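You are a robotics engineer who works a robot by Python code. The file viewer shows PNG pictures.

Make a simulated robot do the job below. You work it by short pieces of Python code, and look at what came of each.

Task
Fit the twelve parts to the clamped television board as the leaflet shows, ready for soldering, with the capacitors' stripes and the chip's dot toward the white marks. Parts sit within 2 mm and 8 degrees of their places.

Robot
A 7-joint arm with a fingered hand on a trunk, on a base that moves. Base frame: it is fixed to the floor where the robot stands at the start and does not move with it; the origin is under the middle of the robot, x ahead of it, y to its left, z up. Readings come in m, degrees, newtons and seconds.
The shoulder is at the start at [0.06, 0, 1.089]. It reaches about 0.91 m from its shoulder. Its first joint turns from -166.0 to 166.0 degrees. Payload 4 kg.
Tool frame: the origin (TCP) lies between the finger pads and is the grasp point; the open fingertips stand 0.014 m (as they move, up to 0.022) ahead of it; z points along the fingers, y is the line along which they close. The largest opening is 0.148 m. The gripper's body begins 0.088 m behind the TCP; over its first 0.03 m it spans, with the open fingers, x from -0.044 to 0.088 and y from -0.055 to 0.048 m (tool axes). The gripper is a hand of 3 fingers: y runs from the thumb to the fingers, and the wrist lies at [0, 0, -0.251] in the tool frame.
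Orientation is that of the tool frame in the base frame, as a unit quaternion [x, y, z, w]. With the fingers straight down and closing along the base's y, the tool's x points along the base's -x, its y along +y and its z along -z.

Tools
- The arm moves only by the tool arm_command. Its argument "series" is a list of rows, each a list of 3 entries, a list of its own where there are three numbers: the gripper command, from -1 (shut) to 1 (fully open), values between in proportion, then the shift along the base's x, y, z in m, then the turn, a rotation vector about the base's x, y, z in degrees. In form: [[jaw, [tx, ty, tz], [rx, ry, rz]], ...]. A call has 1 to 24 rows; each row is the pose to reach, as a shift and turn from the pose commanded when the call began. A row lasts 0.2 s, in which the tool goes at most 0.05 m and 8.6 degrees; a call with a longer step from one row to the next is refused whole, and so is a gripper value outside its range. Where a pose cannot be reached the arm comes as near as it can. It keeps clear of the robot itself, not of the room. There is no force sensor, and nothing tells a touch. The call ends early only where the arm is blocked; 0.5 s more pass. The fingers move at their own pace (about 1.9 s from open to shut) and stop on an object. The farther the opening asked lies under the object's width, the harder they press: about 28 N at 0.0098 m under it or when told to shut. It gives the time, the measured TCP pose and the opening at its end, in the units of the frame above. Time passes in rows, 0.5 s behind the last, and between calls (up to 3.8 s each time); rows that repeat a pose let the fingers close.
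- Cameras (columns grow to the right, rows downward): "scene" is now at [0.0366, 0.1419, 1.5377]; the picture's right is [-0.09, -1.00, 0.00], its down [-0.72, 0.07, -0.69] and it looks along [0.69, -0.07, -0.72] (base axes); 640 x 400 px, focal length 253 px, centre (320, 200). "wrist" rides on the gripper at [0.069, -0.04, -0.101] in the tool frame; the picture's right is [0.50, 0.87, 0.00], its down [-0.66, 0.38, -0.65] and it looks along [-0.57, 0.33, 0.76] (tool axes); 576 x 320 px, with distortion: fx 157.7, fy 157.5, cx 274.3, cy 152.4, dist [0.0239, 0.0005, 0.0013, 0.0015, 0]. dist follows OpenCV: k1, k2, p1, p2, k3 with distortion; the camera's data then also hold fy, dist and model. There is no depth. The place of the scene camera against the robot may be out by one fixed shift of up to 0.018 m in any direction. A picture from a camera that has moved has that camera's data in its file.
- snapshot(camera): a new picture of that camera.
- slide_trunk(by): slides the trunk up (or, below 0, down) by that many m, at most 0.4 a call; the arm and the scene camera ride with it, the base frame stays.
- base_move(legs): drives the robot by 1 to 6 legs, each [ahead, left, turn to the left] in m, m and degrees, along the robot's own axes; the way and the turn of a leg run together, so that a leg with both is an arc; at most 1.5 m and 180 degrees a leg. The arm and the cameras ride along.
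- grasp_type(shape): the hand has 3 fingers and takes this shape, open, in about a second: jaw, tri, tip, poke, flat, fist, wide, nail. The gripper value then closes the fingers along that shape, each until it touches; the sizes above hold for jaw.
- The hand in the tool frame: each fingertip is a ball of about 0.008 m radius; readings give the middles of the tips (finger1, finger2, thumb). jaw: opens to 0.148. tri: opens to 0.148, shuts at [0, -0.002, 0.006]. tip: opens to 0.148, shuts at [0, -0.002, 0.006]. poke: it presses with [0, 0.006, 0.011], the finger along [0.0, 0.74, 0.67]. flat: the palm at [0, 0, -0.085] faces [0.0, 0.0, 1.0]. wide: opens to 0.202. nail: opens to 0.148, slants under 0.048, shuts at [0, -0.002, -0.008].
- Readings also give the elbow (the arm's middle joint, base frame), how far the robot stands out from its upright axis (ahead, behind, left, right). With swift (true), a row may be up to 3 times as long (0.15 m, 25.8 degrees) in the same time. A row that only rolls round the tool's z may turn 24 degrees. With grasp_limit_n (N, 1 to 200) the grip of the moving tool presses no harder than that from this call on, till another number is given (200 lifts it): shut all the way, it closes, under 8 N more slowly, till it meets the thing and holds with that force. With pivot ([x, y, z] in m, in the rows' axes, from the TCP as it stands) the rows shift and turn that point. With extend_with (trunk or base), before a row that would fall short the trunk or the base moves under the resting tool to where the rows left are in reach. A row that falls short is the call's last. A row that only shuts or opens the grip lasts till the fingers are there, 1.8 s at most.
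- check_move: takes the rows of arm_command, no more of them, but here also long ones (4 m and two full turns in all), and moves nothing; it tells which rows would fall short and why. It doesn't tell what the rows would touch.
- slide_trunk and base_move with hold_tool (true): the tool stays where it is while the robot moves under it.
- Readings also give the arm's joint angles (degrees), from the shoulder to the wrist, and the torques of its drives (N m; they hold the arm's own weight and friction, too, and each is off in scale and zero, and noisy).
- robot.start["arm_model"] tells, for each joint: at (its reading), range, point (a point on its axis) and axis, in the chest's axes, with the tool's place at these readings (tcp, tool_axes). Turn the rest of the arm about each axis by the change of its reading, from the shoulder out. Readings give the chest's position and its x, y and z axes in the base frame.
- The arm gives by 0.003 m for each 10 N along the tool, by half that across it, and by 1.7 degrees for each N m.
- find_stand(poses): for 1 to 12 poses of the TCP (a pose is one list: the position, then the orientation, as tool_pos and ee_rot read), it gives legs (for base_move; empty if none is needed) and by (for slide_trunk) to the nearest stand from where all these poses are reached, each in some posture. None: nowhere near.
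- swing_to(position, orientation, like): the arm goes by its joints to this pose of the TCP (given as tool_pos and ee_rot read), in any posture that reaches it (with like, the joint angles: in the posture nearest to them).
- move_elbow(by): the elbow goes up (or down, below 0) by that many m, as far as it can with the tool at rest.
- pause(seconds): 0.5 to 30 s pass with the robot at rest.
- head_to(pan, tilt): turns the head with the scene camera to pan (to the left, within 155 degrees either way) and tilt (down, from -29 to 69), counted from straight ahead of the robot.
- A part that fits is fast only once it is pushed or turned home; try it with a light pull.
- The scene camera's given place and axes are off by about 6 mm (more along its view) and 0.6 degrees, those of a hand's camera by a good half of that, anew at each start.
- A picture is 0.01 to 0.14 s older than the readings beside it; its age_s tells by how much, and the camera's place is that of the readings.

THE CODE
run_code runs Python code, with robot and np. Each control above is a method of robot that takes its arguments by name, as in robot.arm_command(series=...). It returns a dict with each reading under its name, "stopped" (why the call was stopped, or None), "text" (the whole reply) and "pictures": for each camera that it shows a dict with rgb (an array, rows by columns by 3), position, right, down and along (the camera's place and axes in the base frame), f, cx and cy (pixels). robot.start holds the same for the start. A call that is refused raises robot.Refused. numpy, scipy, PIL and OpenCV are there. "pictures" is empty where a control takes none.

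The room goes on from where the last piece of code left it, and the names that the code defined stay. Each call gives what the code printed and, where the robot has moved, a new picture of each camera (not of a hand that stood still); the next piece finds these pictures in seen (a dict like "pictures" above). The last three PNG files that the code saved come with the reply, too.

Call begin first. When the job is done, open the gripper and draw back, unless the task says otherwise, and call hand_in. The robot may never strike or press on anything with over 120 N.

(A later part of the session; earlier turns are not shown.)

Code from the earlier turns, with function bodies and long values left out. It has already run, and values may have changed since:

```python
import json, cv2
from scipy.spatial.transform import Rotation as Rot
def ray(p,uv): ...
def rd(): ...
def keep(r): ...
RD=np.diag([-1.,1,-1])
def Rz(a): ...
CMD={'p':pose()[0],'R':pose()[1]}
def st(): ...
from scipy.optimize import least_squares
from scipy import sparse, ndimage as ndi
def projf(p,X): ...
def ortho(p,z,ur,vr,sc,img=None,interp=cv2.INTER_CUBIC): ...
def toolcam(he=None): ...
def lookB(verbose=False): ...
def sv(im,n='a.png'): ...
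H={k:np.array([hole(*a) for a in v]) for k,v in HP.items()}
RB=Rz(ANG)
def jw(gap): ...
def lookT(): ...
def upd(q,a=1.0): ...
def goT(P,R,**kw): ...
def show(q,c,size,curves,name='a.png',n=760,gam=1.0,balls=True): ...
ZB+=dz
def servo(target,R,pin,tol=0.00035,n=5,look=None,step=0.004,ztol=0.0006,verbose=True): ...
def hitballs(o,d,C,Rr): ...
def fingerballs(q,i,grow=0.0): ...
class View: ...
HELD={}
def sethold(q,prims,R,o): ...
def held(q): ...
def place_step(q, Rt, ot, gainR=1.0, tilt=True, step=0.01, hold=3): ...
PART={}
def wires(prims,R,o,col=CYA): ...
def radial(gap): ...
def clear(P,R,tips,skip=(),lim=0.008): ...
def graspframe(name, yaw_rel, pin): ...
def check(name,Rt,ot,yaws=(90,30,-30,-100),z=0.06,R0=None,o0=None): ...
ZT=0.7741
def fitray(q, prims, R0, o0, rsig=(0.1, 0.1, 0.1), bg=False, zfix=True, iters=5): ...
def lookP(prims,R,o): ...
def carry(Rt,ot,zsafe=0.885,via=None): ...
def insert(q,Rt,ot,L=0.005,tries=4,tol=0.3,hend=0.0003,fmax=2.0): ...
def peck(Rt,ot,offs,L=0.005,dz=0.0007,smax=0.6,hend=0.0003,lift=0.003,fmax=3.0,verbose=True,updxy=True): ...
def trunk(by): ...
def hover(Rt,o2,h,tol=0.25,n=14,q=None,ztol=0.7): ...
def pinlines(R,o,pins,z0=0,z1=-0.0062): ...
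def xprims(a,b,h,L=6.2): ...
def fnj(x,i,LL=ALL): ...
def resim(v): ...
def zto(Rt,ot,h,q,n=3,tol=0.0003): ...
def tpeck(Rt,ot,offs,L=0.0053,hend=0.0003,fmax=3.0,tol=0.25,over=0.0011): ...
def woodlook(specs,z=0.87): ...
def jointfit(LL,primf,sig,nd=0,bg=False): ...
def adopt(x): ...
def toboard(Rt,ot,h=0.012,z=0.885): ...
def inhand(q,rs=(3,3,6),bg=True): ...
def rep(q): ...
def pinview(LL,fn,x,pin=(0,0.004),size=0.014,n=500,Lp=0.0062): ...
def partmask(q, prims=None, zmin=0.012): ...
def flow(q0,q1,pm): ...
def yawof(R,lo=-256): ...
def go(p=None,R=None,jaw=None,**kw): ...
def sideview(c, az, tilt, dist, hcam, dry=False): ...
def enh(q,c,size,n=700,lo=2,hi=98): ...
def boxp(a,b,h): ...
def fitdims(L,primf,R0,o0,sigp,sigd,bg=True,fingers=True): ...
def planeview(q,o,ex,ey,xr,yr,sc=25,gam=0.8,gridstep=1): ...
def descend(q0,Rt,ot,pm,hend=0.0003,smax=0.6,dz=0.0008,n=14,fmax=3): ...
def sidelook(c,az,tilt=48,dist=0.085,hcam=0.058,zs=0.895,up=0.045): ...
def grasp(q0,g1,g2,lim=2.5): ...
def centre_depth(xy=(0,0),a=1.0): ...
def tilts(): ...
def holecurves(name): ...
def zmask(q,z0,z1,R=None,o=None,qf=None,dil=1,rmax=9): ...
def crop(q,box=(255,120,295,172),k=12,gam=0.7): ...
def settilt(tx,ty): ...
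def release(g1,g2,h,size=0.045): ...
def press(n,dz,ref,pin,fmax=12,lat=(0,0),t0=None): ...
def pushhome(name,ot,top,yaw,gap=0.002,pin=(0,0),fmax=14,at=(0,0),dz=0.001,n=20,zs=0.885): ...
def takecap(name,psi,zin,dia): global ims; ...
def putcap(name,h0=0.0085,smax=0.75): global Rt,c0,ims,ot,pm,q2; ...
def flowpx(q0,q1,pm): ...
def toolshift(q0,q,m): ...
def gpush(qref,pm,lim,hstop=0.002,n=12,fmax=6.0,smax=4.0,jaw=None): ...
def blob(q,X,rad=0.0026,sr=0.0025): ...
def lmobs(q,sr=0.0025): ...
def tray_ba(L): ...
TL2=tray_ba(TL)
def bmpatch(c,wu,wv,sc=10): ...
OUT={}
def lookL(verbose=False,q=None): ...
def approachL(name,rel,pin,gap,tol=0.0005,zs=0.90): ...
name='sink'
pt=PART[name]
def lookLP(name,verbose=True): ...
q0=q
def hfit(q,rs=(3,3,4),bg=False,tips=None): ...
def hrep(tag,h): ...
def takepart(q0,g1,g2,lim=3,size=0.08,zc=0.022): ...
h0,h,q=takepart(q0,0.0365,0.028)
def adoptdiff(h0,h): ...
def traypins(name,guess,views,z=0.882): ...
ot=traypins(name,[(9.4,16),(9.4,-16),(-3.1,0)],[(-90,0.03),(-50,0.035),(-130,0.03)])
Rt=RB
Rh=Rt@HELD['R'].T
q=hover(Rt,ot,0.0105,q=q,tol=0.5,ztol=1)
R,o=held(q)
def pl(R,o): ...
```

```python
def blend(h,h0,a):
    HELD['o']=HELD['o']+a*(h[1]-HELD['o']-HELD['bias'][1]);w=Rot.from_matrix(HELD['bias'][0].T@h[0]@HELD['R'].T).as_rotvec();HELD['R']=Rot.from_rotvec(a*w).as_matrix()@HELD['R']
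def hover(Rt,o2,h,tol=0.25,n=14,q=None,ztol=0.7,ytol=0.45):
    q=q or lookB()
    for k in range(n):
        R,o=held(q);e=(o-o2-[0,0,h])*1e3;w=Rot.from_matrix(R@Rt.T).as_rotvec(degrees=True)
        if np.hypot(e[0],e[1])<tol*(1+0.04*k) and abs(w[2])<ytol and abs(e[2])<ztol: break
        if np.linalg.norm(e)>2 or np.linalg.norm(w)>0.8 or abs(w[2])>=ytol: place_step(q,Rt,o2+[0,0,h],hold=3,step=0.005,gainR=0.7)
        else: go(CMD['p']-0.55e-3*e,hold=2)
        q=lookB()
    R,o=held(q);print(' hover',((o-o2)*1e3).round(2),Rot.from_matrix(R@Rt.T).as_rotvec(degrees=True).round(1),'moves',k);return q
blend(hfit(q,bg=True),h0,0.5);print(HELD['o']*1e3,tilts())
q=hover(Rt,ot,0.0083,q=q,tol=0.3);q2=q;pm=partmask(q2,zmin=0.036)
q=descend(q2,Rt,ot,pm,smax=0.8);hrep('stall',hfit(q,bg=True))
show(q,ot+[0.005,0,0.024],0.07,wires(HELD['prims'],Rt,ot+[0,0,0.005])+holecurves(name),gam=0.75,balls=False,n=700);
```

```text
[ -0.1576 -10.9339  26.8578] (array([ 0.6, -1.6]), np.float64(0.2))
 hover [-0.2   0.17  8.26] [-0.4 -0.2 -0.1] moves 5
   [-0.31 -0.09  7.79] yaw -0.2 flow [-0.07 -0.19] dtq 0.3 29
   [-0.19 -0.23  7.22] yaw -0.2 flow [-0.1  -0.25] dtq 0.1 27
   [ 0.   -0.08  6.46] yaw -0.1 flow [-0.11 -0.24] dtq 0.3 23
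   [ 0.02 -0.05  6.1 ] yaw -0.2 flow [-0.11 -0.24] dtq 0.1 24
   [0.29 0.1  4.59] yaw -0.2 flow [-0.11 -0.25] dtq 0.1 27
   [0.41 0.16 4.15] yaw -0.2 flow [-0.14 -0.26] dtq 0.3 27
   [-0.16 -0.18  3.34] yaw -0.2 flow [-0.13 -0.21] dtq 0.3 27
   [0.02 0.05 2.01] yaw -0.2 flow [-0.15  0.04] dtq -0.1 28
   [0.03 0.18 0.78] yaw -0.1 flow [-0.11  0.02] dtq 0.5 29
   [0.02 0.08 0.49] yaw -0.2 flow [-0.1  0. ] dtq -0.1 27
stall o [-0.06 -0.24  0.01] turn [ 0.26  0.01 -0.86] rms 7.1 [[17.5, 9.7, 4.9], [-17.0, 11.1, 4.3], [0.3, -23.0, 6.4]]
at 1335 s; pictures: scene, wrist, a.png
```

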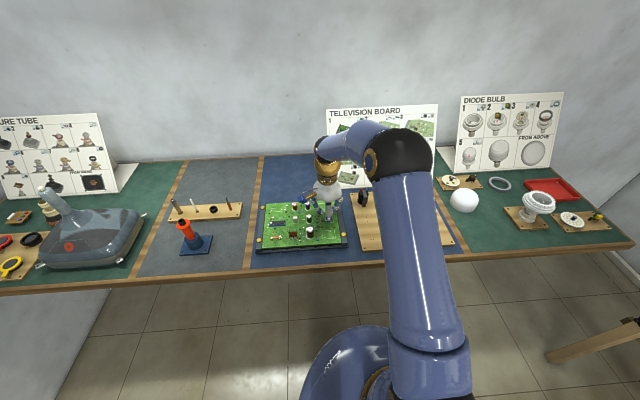

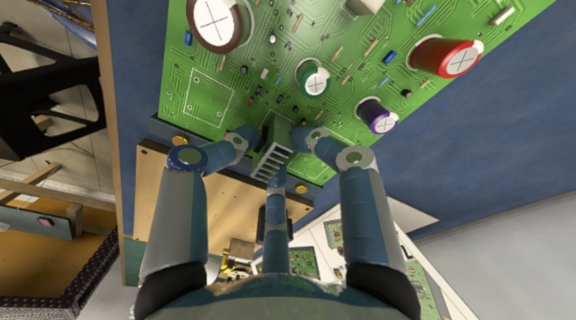

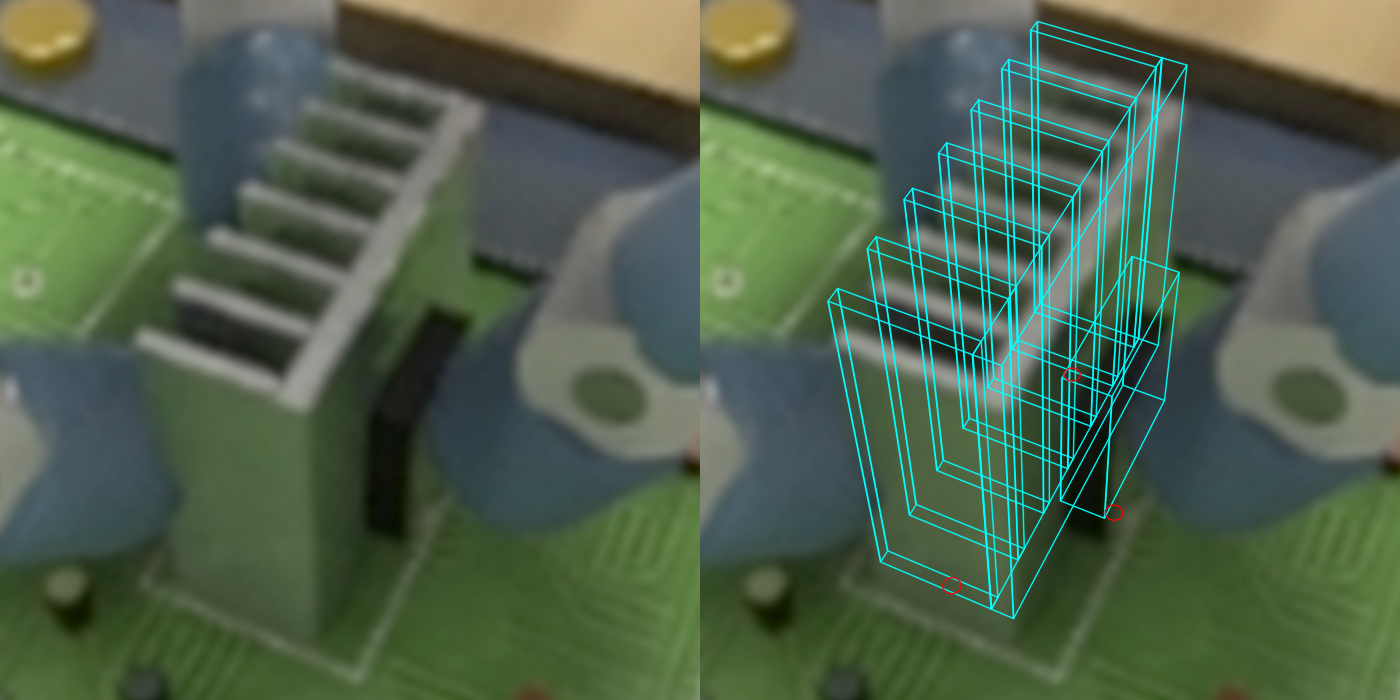

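```python
for k in range(3):
    trunk(-0.0007);q=lookB();f_=flow(q2,q,pm);print(((held(q)[1]-ot)*1e3).round(2),f_.round(2),round(q['tq'][1]-q2['tq'][1],1))
    if f_[0]>0.4: break
go(jaw=jw(0.043),hold=1,grasp_limit_n=3);go(CMD['p']+[0,0,0.055],step=0.008,hold=0)
pt['R'],pt['o']=Rt,ot.copy()
Lp=pushhome(name,ot,0.0421,-90,gap=0.0005,pin=(0,0.0),at=(0.0075,0),fmax=14)
go(jaw=0.6,hold=0);L=check(name,Rt,ot,yaws=(-150,-70,20),z=0.085)
```

```text
[ 0.15  0.2  -0.24] [ 0.32 -0.07] 0.9
[ 0.13  0.23 -0.22] [ 0.34 -0.04] 0.8
[-0.08 -0.32 -0.8 ] [1.04 0.06] 1.3
clear {}
  err mm [-0.43  0.38  0.09] deg [0.12 0.13 0.02] n 31 tq -16.62 -5.11
  pos [ 0.61 -0.67  3.64] lag [ 0.9 -0.9  0.6] F~ -1.1 n 35
  pos [0.73 0.42 2.39] lag [ 1.2 -0.1  0.3] F~ -1.0 n 31
  pos [-0.16 -0.26  1.71] lag [ 0.6 -0.6  0.6] F~ 1.1 n 31
  pos [-0.03 -0.23  1.59] lag [ 0.7 -0.6  1.5] F~ 2.5 n 34
  pos [-0.23 -0.39  1.48] lag [ 0.5 -0.7  2.4] F~ 4.9 n 32
  pos [-0.19 -0.62  1.21] lag [ 0.5 -0.9  3.1] F~ 6.7 n 31
  pos [-0.07 -0.42  1.2 ] lag [ 0.5 -1.   4.1] F~ 9.2 n 31
  pos [-0.01 -0.37  1.12] lag [ 0.6 -0.9  5. ] F~ 11.8 n 33
  pos [-0.01 -0.36  1.12] lag [ 0.6 -0.9  6. ] F~ 11.7 n 33
  pos [ 0.22 -0.34  1.07] lag [ 0.8 -0.9  7. ] F~ 14.3 n 32
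fit [-0.22 -0.49 -0.13 -0.56  0.01  0.53] sd [0.12 0.08 0.06 0.12 0.18 0.12] rms 6.74 it 2
sink offset mm [-0.22 -0.49  0.37] deg [-0.6  0.   0.5] [44, 52, 42]
at 1364 s; pictures: scene, wrist, a.png
```

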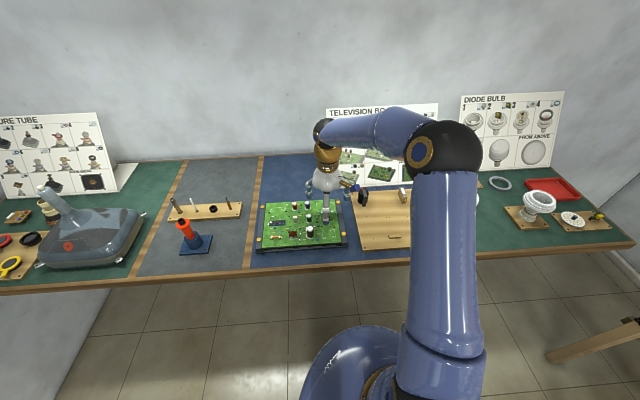

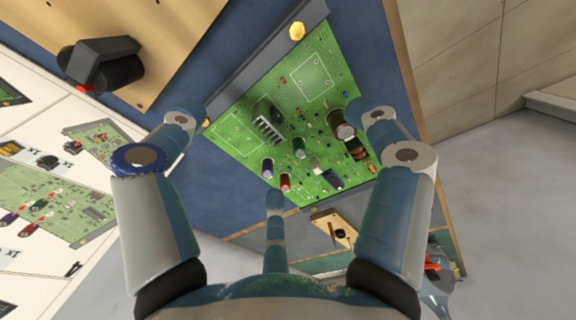

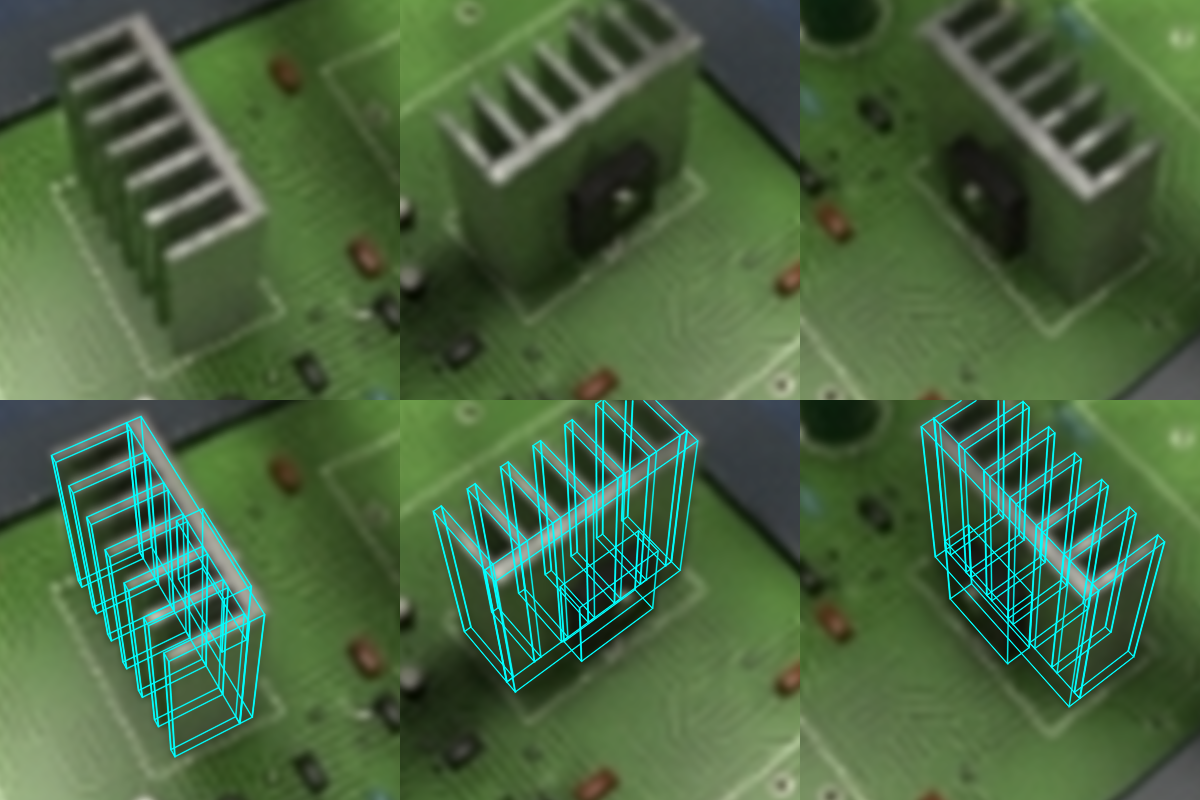

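```python
def approachL(name,rel,pin,gap,tol=0.0005,zs=0.90,size=0.08):
    pt=PART[name];RG,PG=graspframe(name,rel,pin);P=pt['o']-RG@PG
    print('clear tray',clear(P,RG,radial(gap)))
    if CMD['p'][2]<zs: go([CMD['p'][0],CMD['p'][1],zs],hold=0,step=0.02)
    go(jaw=jw(gap),hold=0,grasp_limit_n=3)
    goT([P[0],P[1],zs],RG,hold=2)
    if rd()['elbow'][2]<1.2: keep(robot.move_elbow(by=0.1))
    goT(P+[0,0,0.045],RG,hold=3,step=0.02);q=lookL(True);upd(q,0.7)
    goT(P+[0,0,0.014],RG,hold=3,step=0.01);q=lookLP(name);upd(q,0.7)
    q=servo(pt['o'],RG,PG,tol=tol,ztol=0.0012,n=6,look=lambda:lookLP(name))
    sethold(q,pt['prims'],pt['R'],pt['o']);HELD['name']=name;print('in hand',HELD['o']*1e3)
    show(q,pt['o']+[0,0,0.02],size,wires(pt['prims'],pt['R'],pt['o']),gam=0.75,balls=False,n=700);return q
name='tuner';pt=PART[name]
q0=approachL(name,-90,(0,-4.67,26),0.032)
```

```text
clear tray {('tuner', 0): np.float64(1.8), ('tuner', 1): np.float64(1.8), ('tuner', 2): np.float64(5.1)}
lookL ['choke', 'choke', 'red', 'red', 'purple', 'big', 'big', 'scr'] [ 0.23  0.73 -0.51] 0.7
  LP ['choke', 'choke', 'red', 'red', 'big', 'big', 'scr'] [ 0.14 -0.32 -0.35] part vs landmarks [ 0.59 -0.25  0.  ] 2.0
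  LP ['choke', 'choke', 'red', 'red', 'big', 'big', 'scr'] [0.2  1.62 0.29] part vs landmarks [ 0.24 -0.46  0.  ] 3.1
  err mm [-0.39  0.29 -2.04] deg [ 0.06 -0.04 -0.33] n 7 tq -21.35 -5.62
  LP ['choke', 'choke', 'red', 'red', 'big', 'big', 'scr'] [-0.46 -0.12  0.21] part vs landmarks [ 0.25 -0.4   0.  ] 2.6
  err mm [ 0.39 -0.48 -1.19] deg [0.05 0.02 0.18] n 7 tq -20.79 -5.99
  LP ['choke', 'choke', 'red', 'red', 'big', 'big', 'scr'] [ 0.63  0.38 -0.18] part vs landmarks [ 0.39 -0.26  0.  ] 2.2
  err mm [-0.02 -0.38  0.8 ] deg [ 0.06 -0.08  0.19] n 7 tq -21.08 -5.73
in hand [-0.0132 -4.2906 26.8002]
at 1376 s; pictures: scene, wrist, a.png
```

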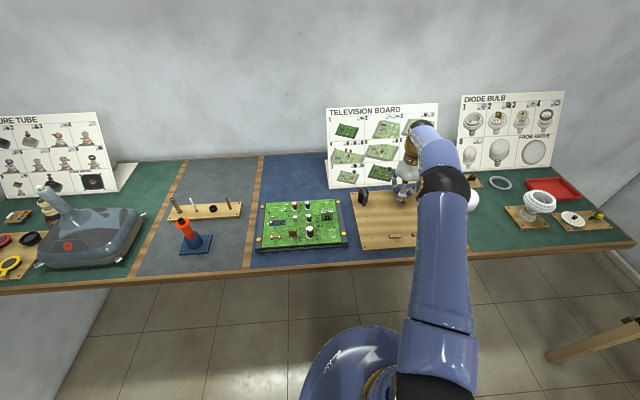

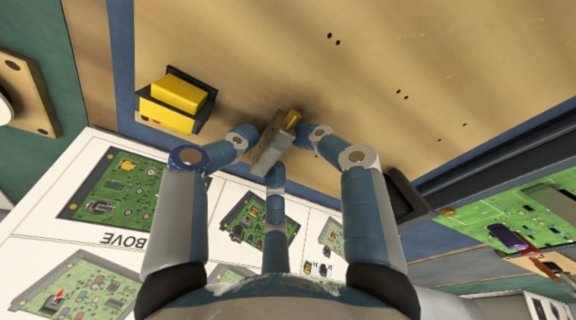

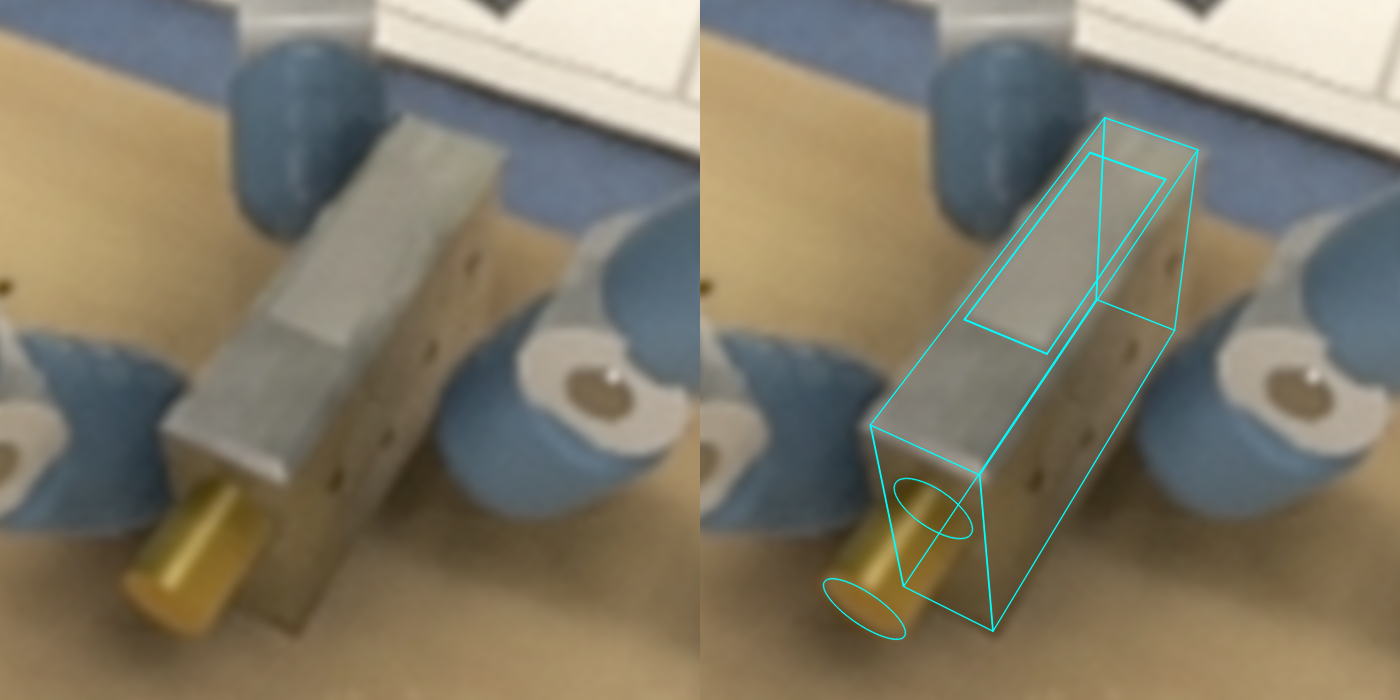

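```python
h0,h,q=takepart(q0,0.0275,0.0195,zc=0.018)
```

```text
before o [-0.16  0.06  0.  ] turn [-0.65  0.32  0.08] rms 8.0 [[15.5, 9.2, 5.2], [-13.6, 9.7, 5.1], [-0.1, -18.3, 4.8]]
closed o [-0.3  -0.74  0.  ] turn [-0.24 -0.03  0.22] rms 8.3 [[15.5, 9.2, 5.2], [-13.6, 9.7, 5.1], [-0.1, -18.3, 4.8]]
gap 0.0229
lift o [-0.53 -1.22  0.  ] turn [ 0.5  -0.09  0.98] rms 8.6 [[13.9, 9.0, 4.9], [-14.2, 8.6, 4.6], [-0.2, -19.3, 4.9]]
lift o [-0.76 -0.85  0.  ] turn [-0.37 -1.19  1.24] rms 8.7 [[14.6, 9.4, 5.5], [-14.2, 8.6, 4.6], [-0.3, -17.9, 5.9]]
up o [ 0.96 -0.32 -0.  ] turn [-1.11  1.27  0.26] rms 8.9 [[14.6, 9.4, 5.5], [-14.2, 8.6, 4.6], [-0.3, -17.9, 5.9]]
at 1383 s; pictures: scene, wrist, a.png
```

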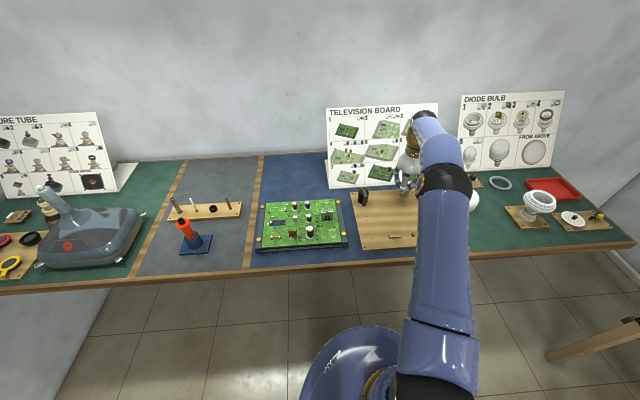

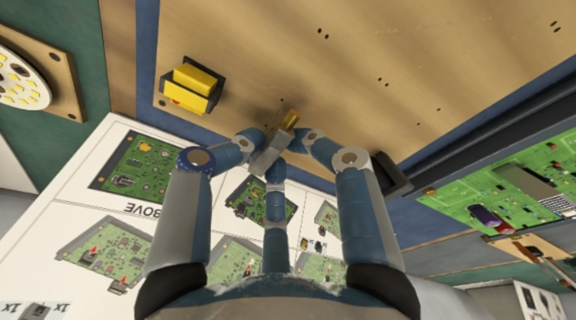

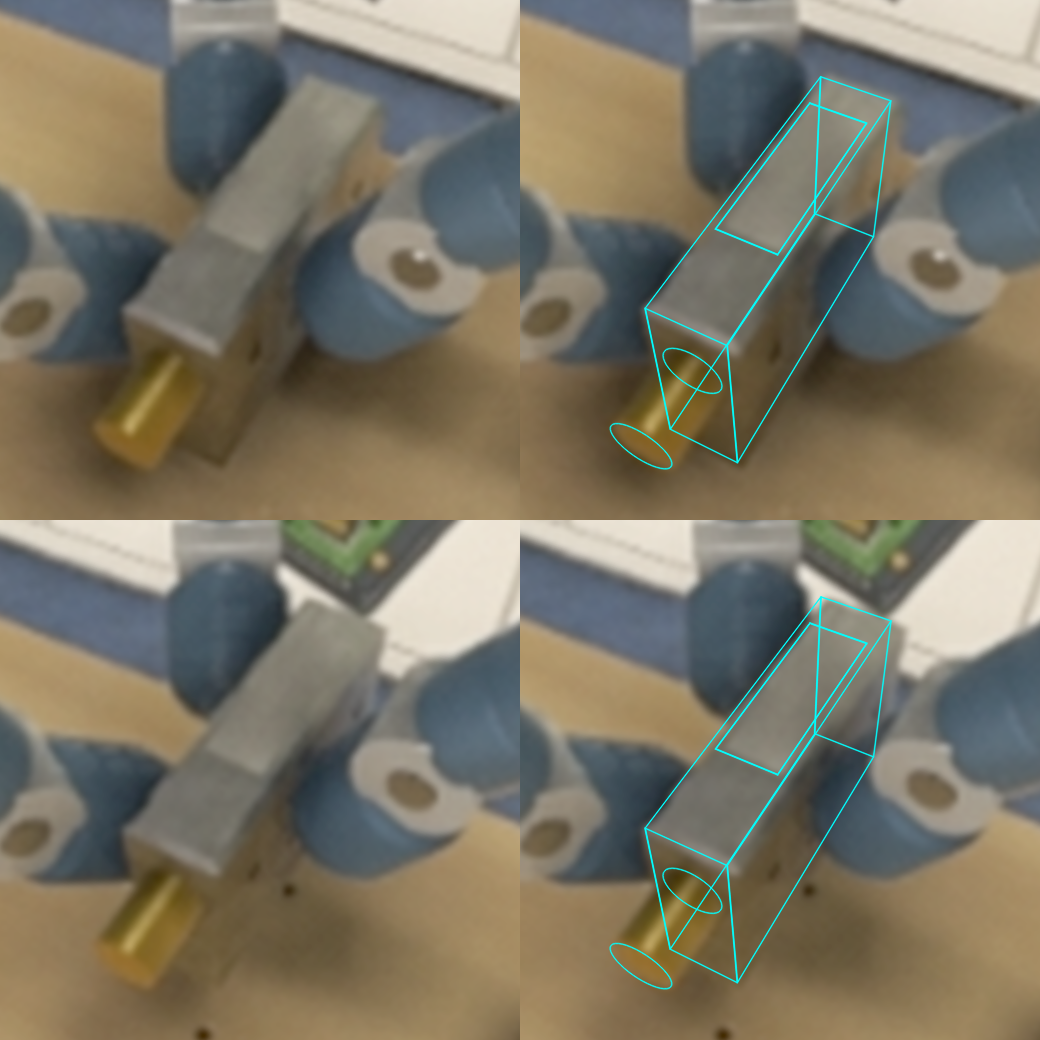

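```python
def tunp(d): 
    a,b,h=12.1+1.4+d[0],50.5+1+d[1],32.9+d[2]
    return [('b',np.array([0,0,h/2])*1e-3,np.array([a,b,h])*1e-3),('c',np.array([0,b/2+(12.5+d[3])/2,22.1+d[4]])*1e-3,(4.62+d[5])*1e-3,(12.5+d[3])*1e-3,1),('b',np.array([0,-4.6+d[6],h])*1e-3,np.array([9.6+d[7],28.6+d[8],0.1])*1e-3)]
Rtr,otr=pt['tray'];Ls=[a for a in TL2 if np.linalg.norm((a['position']-otr)[:2])<0.14 and 20<projf(a,otr[None])[0][1]<260]+[q0]
(pr,R,o),x,vs=fitdims(Ls,tunp,Rtr,otr,(1,1,1,.01,.01,.1),[.7]*9,bg=False);print((o-otr)*1e3,[round(v.rms,1) for v in vs])
def rigid(q0,q1,prims,Rh,oh,sig=(1,1,.15,3,3,3),qf=None,verbose=True):
    # rigid change of the held part between two pictures, from its own pixels (tool frame: mm, deg)
    R,o=q0['R']@Rh,q0['P']+q0['R']@oh;qq=dict(q0);qq['tips']=(qf or q1)['tips'];v=View(qq,prims,R,o);lab,t=v.labels(prims,R,o)
    ins=v.down(lab>=0)>0.99;tf=np.min([hitballs(q0['position'],v.d,*fingerballs(qq,i)) for i in(0,2)],0)
    m=ndi.binary_erosion(ins,iterations=1)&~ndi.binary_dilation(v.down(np.isfinite(tf)&(tf<t+0.003))>0.05,iterations=2)
    ys,xs=np.nonzero(m);tt=v.down(np.where(np.isfinite(t),t,0))[m];xs=xs+v.box[0];ys=ys+v.box[1]
    X=(q0['position']+ray(q0,np.c_[xs,ys].astype(float))*tt[:,None]-q0['P'])@q0['R'];tc=toolcam();u0=projf(tc,X)
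    def band(q):
        g=np.log(q['rgb'].astype(np.float32)+10);return cv2.GaussianBlur(g,(0,0),0.6)-cv2.GaussianBlur(g,(0,0),1.6)
    A,B_=band(q0),band(q1);a=A[ys,xs];B_=[ndi.spline_filter(B_[...,k]) for k in range(3)]
    def fun(x):
        Y=(X-oh)@Rot.from_rotvec(x[3:6],degrees=True).as_matrix().T+oh+x[:3]*1e-3;u=projf(tc,Y)-u0+np.c_[xs,ys]
        b=np.stack([ndi.map_coordinates(B_[k],[u[:,1],u[:,0]],order=3,prefilter=False) for k in range(3)],1)
        return np.r_[((b-x[6]*a)/0.04).ravel(),x[:6]/np.array(sig),(x[6]-1)/0.2]
    s=least_squares(fun,np.r_[np.zeros(6),1],loss='soft_l1',diff_step=None,x_scale=[.3,.3,.3,1,1,1,.2]);x=s.x
    sd=np.sqrt(np.diag(np.linalg.inv(s.jac.T@s.jac)))
    if verbose: print('rigid',x.round(2),'sd',sd[:6].round(2),len(xs))
    return Rot.from_rotvec(x[3:6],degrees=True).as_matrix()@Rh,oh+x[:3]*1e-3
pt['prims']=pr;pt['tray']=(Rtr,o);pt['seat']=o[2]-ZT;sethold(q0,pr,Rtr,o);print(HELD['o']*1e3,pt['seat'])
H00=(HELD['R'].copy(),HELD['o'].copy())
h0=hfit(q0,tips=q['tips']);hrep('before',h0);hrep('up',hfit(q));hr=rigid(q0,q,pr,*H00)
sv(np.vstack([show(a,held(a)[1]+[0,0,0.018],0.08,wires(pr,*held(a)),name=None,n=520,gam=0.75,balls=False) for a in(q0,q)]))
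```

```text
fit [-0.34 -0.05 -0.11  0.   -0.   -0.15 -1.52 -0.44  0.25 -0.91 -0.08 -0.19 -0.65 -0.25 -0.66] sd [0.03 0.02 0.3  0.01 0.01 0.04 0.04 0.07 0.3  0.11 0.31 0.08 0.07 0.05 0.1 ] rms 8.15 it 1
[-0.345  -0.0467 -0.1064] [np.float64(7.0), np.float64(8.3), np.float64(8.5), np.float64(7.0), np.float64(10.6), np.float64(7.7), np.float64(8.0)]
[ 0.3314 -4.3409 26.9061] 0.0021331099939495557
before o [-0.48 -0.65  0.  ] turn [ 0.76 -1.    1.04] rms 7.9 [[14.6, 9.4, 5.5], [-14.2, 8.6, 4.6], [-0.3, -17.9, 5.9]]
up o [ 0.64 -0.32 -0.  ] turn [-1.13 -0.    1.01] rms 8.9 [[14.6, 9.4, 5.5], [-14.2, 8.6, 4.6], [-0.3, -17.9, 5.9]]
rigid [ 0.09 -0.5   0.5  -0.65  0.35  0.7   0.9 ] sd [0.19 0.12 0.19 0.2  0.2  0.1 ] 1227
at 1383 s; pictures: a.png
```

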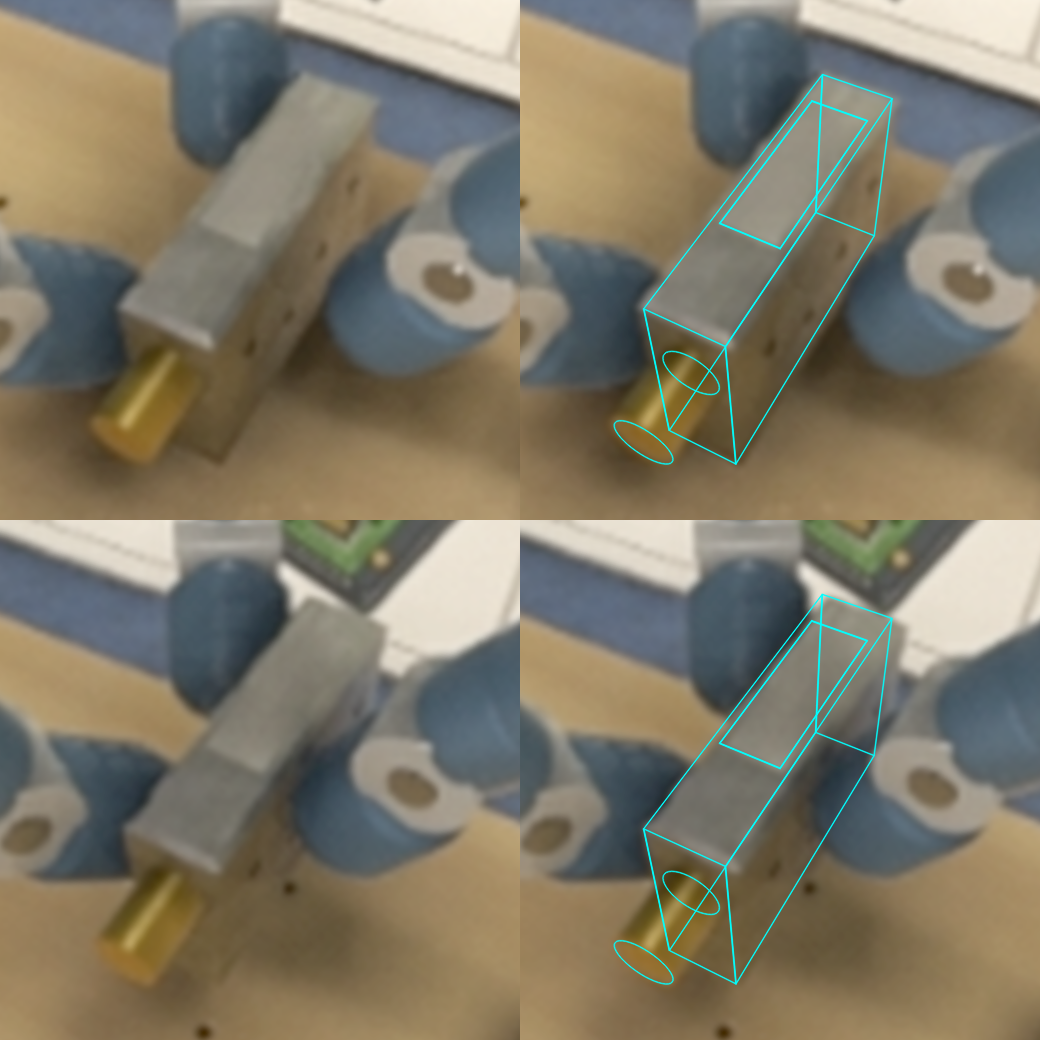

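```python
HELD['R'],HELD['o']=hr;qup=q;Hup=(hr[0].copy(),hr[1].copy())
ot=traypins(name,[(0,23),(0,-12),(0,-23)],[(-125,0.035),(-165,0.04),(-205,0.04)],z=0.885);Rt=RB;print(ot,(ot-OUT[name])*1e3)
q=lookT();rigid(qup,q,pr,*Hup);
```

```text
t: 1389.4
tool_pos: [0.8904, -0.0581, 0.8861]
ee_rot: [0.562, 0.827, -0.002, 0.002]
finger_gap: 0.0214
shape: jaw
fingertips: [[0.0146, 0.0094, 0.0055], [-0.0142, 0.0086, 0.0046], [-0.0003, -0.0179, 0.0059]]
joint angles: [21.8, 76.8, -1.3, 7.0, 1.1, 96.1, -26.7]
joint torques: [0.0, -22.14, 0.01, -5.52, 0.0, 0.0, -0.07]
elbow: [0.5721, -0.0308, 1.0647]
out of reach, approached as far as the arm can: row 12 (row 12: the arm is stretched; short by 0.003 m and 4.0 degrees)
joints allow a turn about the tool's z of: [200.0, -140.0]
trunk travel left (down, up): [-0.459, 0.131]
robot x, y, heading: [0.1848, -0.0182, 16.8]
stands out: [0.716, 0.345, 0.327, 0.298]
chest position: [0.1808, -0.0175, 1.0237]
chest axes: [[0.9574, 0.2887, -0.0002], [-0.2887, 0.9574, 0.0], [0.0002, 0.0, 1.0]]
head pan, tilt: [-5.4, 46.1]
lookL ['xtal', 'xtal', 'red', 'red', 'green', 'green'] [ 0.07  0.05 -0.63] 0.8
t: 1390.3
tool_pos: [0.887, -0.0585, 0.8858]
ee_rot: [0.661, 0.751, -0.001, -0.001]
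finger_gap: 0.0214
shape: jaw
fingertips: [[0.0146, 0.0094, 0.0055], [-0.0142, 0.0086, 0.0046], [-0.0003, -0.0179, 0.0059]]
joint angles: [21.9, 78.2, -1.5, 3.9, 1.5, 98.1, -12.4]
joint torques: [0.27, -21.43, -0.41, -5.99, -0.03, 0.01, -0.07]
elbow: [0.5759, -0.0338, 1.058]
out of reach, approached as far as the arm can: row 3 (row 3: joint 4 at its end (1 is at the shoulder); short by 0.004 m and 7.0 degrees)
joints allow a turn about the tool's z of: [180.0, -160.0]
trunk travel left (down, up): [-0.459, 0.131]
robot x, y, heading: [0.1848, -0.0182, 16.8]
stands out: [0.715, 0.345, 0.327, 0.303]
chest position: [0.1809, -0.0174, 1.0237]
chest axes: [[0.9574, 0.2888, -0.0003], [-0.2888, 0.9574, 0.0], [0.0003, 0.0001, 1.0]]
head pan, tilt: [-5.4, 46.1]
lookL ['red', 'red', 'green', 'green'] [0.08 0.22 0.63] 1.0
t: 1391.1
tool_pos: [0.8868, -0.0566, 0.8861]
ee_rot: [0.707, 0.707, -0.001, -0.001]
finger_gap: 0.0214
shape: jaw
fingertips: [[0.0146, 0.0094, 0.0055], [-0.0142, 0.0086, 0.0046], [-0.0003, -0.0179, 0.0059]]
joint angles: [21.8, 79.5, -1.6, 1.1, 1.5, 99.6, -4.9]
joint torques: [0.42, -21.77, -0.12, -5.45, 0.04, 0.01, -0.08]
elbow: [0.5756, -0.0291, 1.0487]
out of reach, approached as far as the arm can: row 2 (row 2: joint 4 at its end (1 is at the shoulder); short by 0.005 m and 7.0 degrees)
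joints allow a turn about the tool's z of: [170.0, -160.0]
trunk travel left (down, up): [-0.459, 0.131]
robot x, y, heading: [0.1848, -0.0182, 16.8]
stands out: [0.714, 0.345, 0.327, 0.302]
chest position: [0.1808, -0.0175, 1.0237]
chest axes: [[0.9574, 0.2887, -0.0002], [-0.2887, 0.9574, 0.0], [0.0002, 0.0, 1.0]]
head pan, tilt: [-5.4, 46.1]
lookL ['red', 'red', 'green', 'green'] [-0.23  0.13 -0.36] 0.5
[[[0.11, 22.04], [0.1, 22.23], [0.07, 22.19]], [[0.09, -12.87], [0.04, -12.79], [0.1, -12.72]], [[0.08, -24.06], [0.04, -23.85], [0.05, -23.58]]]
origin from each hole [[-0.13, 0.83], [-0.07, 0.83], [-0.12, 0.87]]
[0.8183 0.1818 0.7916] [-0.096   0.8446  2.1331]
rigid [ 0.73  0.15  0.46  0.4   1.26 -1.2   0.72] sd [0.2  0.12 0.19 0.19 0.17 0.09] 1187
at 1391 s; pictures: scene, wrist, a.png
```

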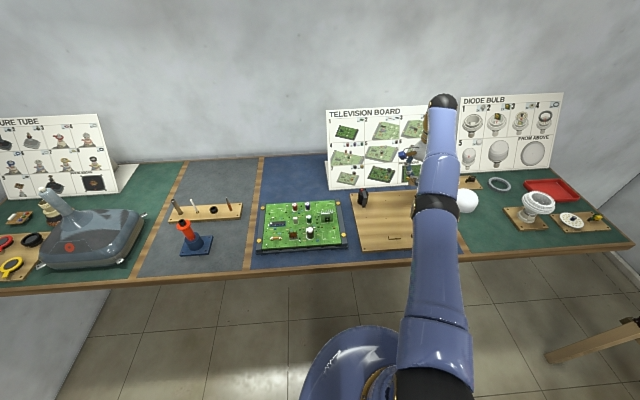

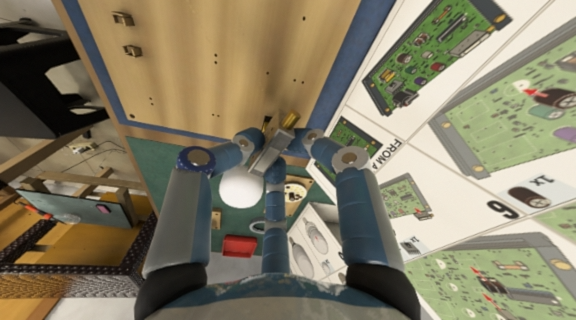

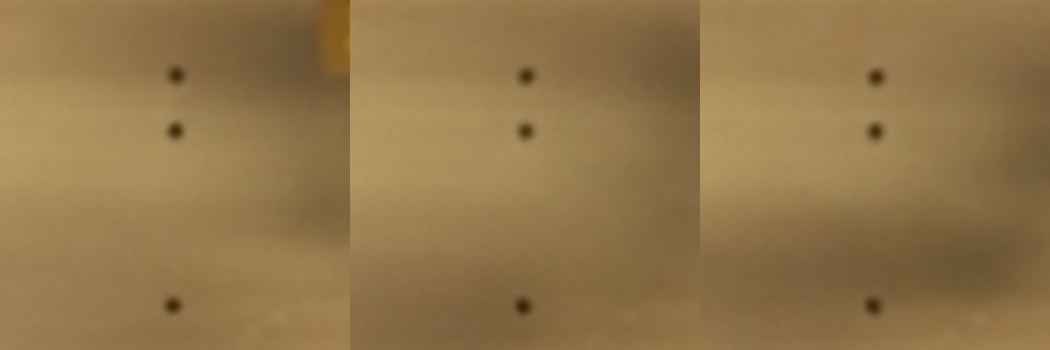

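```python
go([0.78,-0.25,0.895],hold=0);keep(robot.move_elbow(by=0.15));c0=np.r_[ot[:2],ZB]
Rh=Rt@HELD['R'].T;print('clear',clear(ot-Rh@HELD['o'],Rh,radial(0.032),[name]))
q=toboard(Rt,ot,0.022,z=0.895)
if rd()['elbow'][2]<1.18: keep(robot.move_elbow(by=0.1));q=lookB()
rigid(qup,q,pr,*Hup);rigid(q0,q,pr,*H00);hrep('h22',hfit(q,bg=True))
q=hover(Rt,ot,0.0105,q=q,tol=0.5,ztol=1);ha=rigid(qup,q,pr,*Hup);hb=rigid(q0,q,pr,*H00);hrep('h10',hfit(q,bg=True));print(ha[1]*1e3,hb[1]*1e3,HELD['o']*1e3)
R,o=held(q)
show(q,o+[0.0,0.003,0.015],0.08,wires(HELD['prims'],R,o)+holecurves(name)+pl(R,o),gam=0.75,balls=False,n=750);
```

```text
, 80.6, 128.1, 2.8, -127.7, 104.0, 0.2]
joint torques: [0.34, -21.31, 0.91, 4.25, 0.1, 0.18, 0.03]
elbow: [0.5663, 0.0272, 1.101]
out of reach, approached as far as the arm can: row 3 (row 3: joint 4 at its end (1 is at the shoulder); short by 0.006 m and 0.0 degrees)
joints allow a turn about the tool's z of: [170.0, -180.0]
trunk travel left (down, up): [-0.459, 0.131]
robot x, y, heading: [0.1848, -0.0182, 16.8]
stands out: [0.734, 0.345, 0.327, 0.289]
chest position: [0.1823, -0.0176, 1.0235]
chest axes: [[0.9574, 0.2887, -0.0002], [-0.2887, 0.9574, 0.0001], [0.0002, 0.0, 1.0]]
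head pan, tilt: [-5.4, 46.1]
locate: too few 0
t: 1401.9
tool_pos: [0.8766, 0.0186, 0.8921]
ee_rot: [0.695, 0.718, -0.019, -0.017]
finger_gap: 0.0214
shape: jaw
fingertips: [[0.0146, 0.0094, 0.0055], [-0.0142, 0.0086, 0.0046], [-0.0003, -0.0179, 0.0059]]
joint angles: [15.6, 80.0, 127.7, 1.2, -127.4, 103.5, 0.2]
joint torques: [0.6, -21.64, 0.25, 4.0, 0.0, 0.13, 0.01]
elbow: [0.5667, 0.0355, 1.1061]
out of reach, approached as far as the arm can: row 3 (row 3: joint 4 at its end (1 is at the shoulder); short by 0.006 m and 0.0 degrees)
joints allow a turn about the tool's z of: [170.0, -180.0]
trunk travel left (down, up): [-0.459, 0.131]
robot x, y, heading: [0.1848, -0.0182, 16.8]
stands out: [0.735, 0.345, 0.327, 0.289]
chest position: [0.1823, -0.0173, 1.0235]
chest axes: [[0.9574, 0.2887, -0.0002], [-0.2887, 0.9574, -0.0002], [0.0002, 0.0002, 1.0]]
head pan, tilt: [-5.4, 46.1]
locate: too few 0
t: 1402.6
tool_pos: [0.8734, 0.0288, 0.8907]
ee_rot: [0.692, 0.722, -0.022, -0.019]
finger_gap: 0.0214
shape: jaw
fingertips: [[0.0146, 0.0094, 0.0055], [-0.0142, 0.0086, 0.0046], [-0.0003, -0.0179, 0.0059]]
joint angles: [15.3, 80.5, 127.4, 2.5, -127.0, 104.3, 1.1]
joint torques: [0.57, -21.88, 0.37, 3.75, -0.01, 0.1, -0.02]
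elbow: [0.5706, 0.0393, 1.1003]
out of reach, approached as far as the arm can: row 3 (row 3: joint 4 at its end (1 is at the shoulder); short by 0.005 m and 0.0 degrees)
joints allow a turn about the tool's z of: [170.0, -180.0]
trunk travel left (down, up): [-0.459, 0.131]
robot x, y, heading: [0.1848, -0.0182, 16.8]
stands out: [0.738, 0.345, 0.328, 0.289]
chest position: [0.1821, -0.0172, 1.0235]
chest axes: [[0.9574, 0.2888, -0.0001], [-0.2888, 0.9574, -0.0003], [0.0, 0.0004, 1.0]]
head pan, tilt: [-5.4, 46.0]
locate: too few 0
t: 1403.4
tool_pos: [0.8742, 0.037, 0.8898]
ee_rot: [0.692, 0.722, -0.022, -0.019]
finger_gap: 0.0214
shape: jaw
fingertips: [[0.0146, 0.0094, 0.0055], [-0.0142, 0.0086, 0.0046], [-0.0003, -0.0179, 0.0059]]
joint angles: [13.9, 80.3, 126.9, 1.1, -126.7, 103.8, 1.4]
joint torques: [0.15, -20.94, 0.44, 4.14, 0.09, 0.04, 0.02]
elbow: [0.5654, 0.0437, 1.1034]
out of reach, approached as far as the arm can: row 3 (row 3: joint 4 at its end (1 is at the shoulder); short by 0.006 m and 0.0 degrees)
joints allow a turn about the tool's z of: [170.0, -180.0]
trunk travel left (down, up): [-0.459, 0.131]
robot x, y, heading: [0.1848, -0.0182, 16.8]
stands out: [0.74, 0.345, 0.327, 0.289]
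chest position: [0.1823, -0.0175, 1.0235]
chest axes: [[0.9574, 0.2887, -0.0002], [-0.2887, 0.9574, 0.0], [0.0001, 0.0001, 1.0]]
head pan, tilt: [-5.4, 46.1]
locate: too few 0
t: 1404.3
tool_pos: [0.8715, 0.0473, 0.8882]
ee_rot: [0.689, 0.724, -0.026, -0.022]
finger_gap: 0.0214
shape: jaw
fingertips: [[0.0146, 0.0094, 0.0055], [-0.0142, 0.0086, 0.0046], [-0.0003, -0.0179, 0.0059]]
joint angles: [13.7, 80.9, 126.6, 2.9, -126.2, 104.7, 2.6]
joint torques: [0.53, -21.68, 0.88, 4.04, 0.09, 0.16, -0.07]
elbow: [0.5688, 0.0482, 1.0964]
out of reach, approached as far as the arm can: row 3 (row 3: joint 4 at its end (1 is at the shoulder); short by 0.006 m and 0.0 degrees)
joints allow a turn about the tool's z of: [170.0, -180.0]
trunk travel left (down, up): [-0.459, 0.131]
robot x, y, heading: [0.1848, -0.0182, 16.8]
stands out: [0.743, 0.345, 0.327, 0.289]
chest position: [0.1823, -0.0176, 1.0235]
chest axes: [[0.9574, 0.2887, -0.0002], [-0.2887, 0.9574, 0.0001], [0.0002, 0.0, 1.0]]
head pan, tilt: [-5.4, 46.1]
locate: too few 0
t: 1405.2
tool_pos: [0.8692, 0.0576, 0.886]
ee_rot: [0.688, 0.725, -0.026, -0.024]
finger_gap: 0.0214
shape: jaw
fingertips: [[0.0146, 0.0094, 0.0055], [-0.0142, 0.0086, 0.0046], [-0.0003, -0.0179, 0.0059]]
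joint angles: [12.2, 80.5, 126.2, 1.1, -126.0, 104.2, 2.6]
joint torques: [0.25, -21.53, 0.46, 3.9, 0.04, 0.21, -0.03]
elbow: [0.562, 0.0558, 1.1013]
out of reach, approached as far as the arm can: row 3 (row 3: joint 4 at its end (1 is at the shoulder); short by 0.006 m and 0.0 degrees)
joints allow a turn about the tool's z of: [170.0, -180.0]
trunk travel left (down, up): [-0.459, 0.131]
robot x, y, heading: [0.1848, -0.0182, 16.8]
stands out: [0.744, 0.345, 0.327, 0.289]
chest position: [0.1823, -0.0175, 1.0235]
chest axes: [[0.9574, 0.2887, -0.0002], [-0.2887, 0.9574, 0.0], [0.0002, 0.0001, 1.0]]
head pan, tilt: [-5.4, 46.1]
locate: too few 0
t: 1406.0
tool_pos: [0.8686, 0.0662, 0.8842]
ee_rot: [0.686, 0.727, -0.024, -0.027]
finger_gap: 0.0214
shape: jaw
fingertips: [[0.0146, 0.0094, 0.0055], [-0.0142, 0.0086, 0.0046], [-0.0003, -0.0179, 0.0059]]
joint angles: [11.5, 80.7, 126.1, 1.1, -125.3, 104.2, 2.9]
joint torques: [0.21, -21.3, 0.46, 3.93, 0.02, 0.09, -0.02]
elbow: [0.562, 0.0593, 1.1003]
out of reach, approached as far as the arm can: row 3 (row 3: joint 4 at its end (1 is at the shoulder); short by 0.006 m and 0.0 degrees)
joints allow a turn about the tool's z of: [160.0, -170.0]
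trunk travel left (down, up): [-0.459, 0.131]
robot x, y, heading: [0.1848, -0.0182, 16.8]
stands out: [0.746, 0.345, 0.327, 0.289]
chest position: [0.1823, -0.0174, 1.0235]
chest axes: [[0.9574, 0.2887, -0.0002], [-0.2887, 0.9574, -0.0001], [0.0002, 0.0001, 1.0]]
head pan, tilt: [-5.4, 46.1]
locate: too few 0
t: 1407.3
tool_pos: [0.8674, 0.0789, 0.8813]
ee_rot: [0.683, 0.73, -0.029, -0.03]
finger_gap: 0.0214
shape: jaw
fingertips: [[0.0146, 0.0094, 0.0055], [-0.0142, 0.0086, 0.0046], [-0.0003, -0.0179, 0.0059]]
joint angles: [11.2, 81.5, 125.7, 3.5, -124.6, 105.2, 4.8]
joint torques: [0.22, -21.29, 0.96, 4.05, 0.13, 0.16, 0.01]
elbow: [0.5672, 0.0604, 1.0923]
out of reach, approached as far as the arm can: row 4 (row 4: joint 4 at its end (1 is at the shoulder); short by 0.006 m and 0.0 degrees)
joints allow a turn about the tool's z of: [160.0, -170.0]
trunk travel left (down, up): [-0.459, 0.131]
robot x, y, heading: [0.1848, -0.0183, 16.8]
stands out: [0.749, 0.345, 0.327, 0.289]
chest position: [0.1824, -0.0176, 1.0235]
chest axes: [[0.9574, 0.2887, -0.0002], [-0.2887, 0.9574, 0.0001], [0.0003, -0.0001, 1.0]]
head pan, tilt: [-5.4, 46.1]
locate: too few 0
t: 1408.0
tool_pos: [0.8639, 0.0885, 0.8836]
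ee_rot: [0.683, 0.73, -0.029, -0.03]
finger_gap: 0.0214
shape: jaw
fingertips: [[0.0146, 0.0094, 0.0055], [-0.0142, 0.0086, 0.0046], [-0.0003, -0.0179, 0.0059]]
joint angles: [9.4, 80.8, 125.2, 1.1, -124.4, 104.5, 4.5]
joint torques: [0.54, -21.84, 0.49, 3.69, 0.03, 0.16, -0.01]
elbow: [0.5609, 0.0748, 1.1003]
out of reach, approached as far as the arm can: row 3 (row 3: joint 4 at its end (1 is at the shoulder); short by 0.006 m and 0.0 degrees)
joints allow a turn about the tool's z of: [160.0, -170.0]
trunk travel left (down, up): [-0.459, 0.131]
robot x, y, heading: [0.1848, -0.0182, 16.8]
stands out: [0.749, 0.345, 0.328, 0.289]
chest position: [0.1822, -0.0173, 1.0235]
chest axes: [[0.9574, 0.2887, -0.0001], [-0.2887, 0.9574, -0.0002], [0.0001, 0.0003, 1.0]]
head pan, tilt: [-5.4, 46.1]
locate: too few 0
 hover [  27.59 -341.71   64.36] [  1.1   4.  -12.8] moves 13
rigid [-3.22  1.21  5.98  1.1   0.15  0.39  0.92] sd [0.17 0.1  0.17 0.16 0.15 0.08] 1187
rigid [-4.29 -1.79 12.93 12.24  3.37 -0.69  0.82] sd [0.21 0.1  0.27 0.18 0.23 0.13] 1227
h10 o [-0.49 -0.19  0.01] turn [ 0.31 -0.8  -0.25] rms 9.4 [[14.6, 9.4, 5.5], [-14.2, 8.6, 4.6], [-0.3, -17.9, 5.9]]
[-2.8014 -3.6363 33.3833] [-3.9633 -6.1269 39.8409] [ 0.4177 -4.8437 27.4051]
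at 1408 s; pictures: scene, wrist, a.png
```

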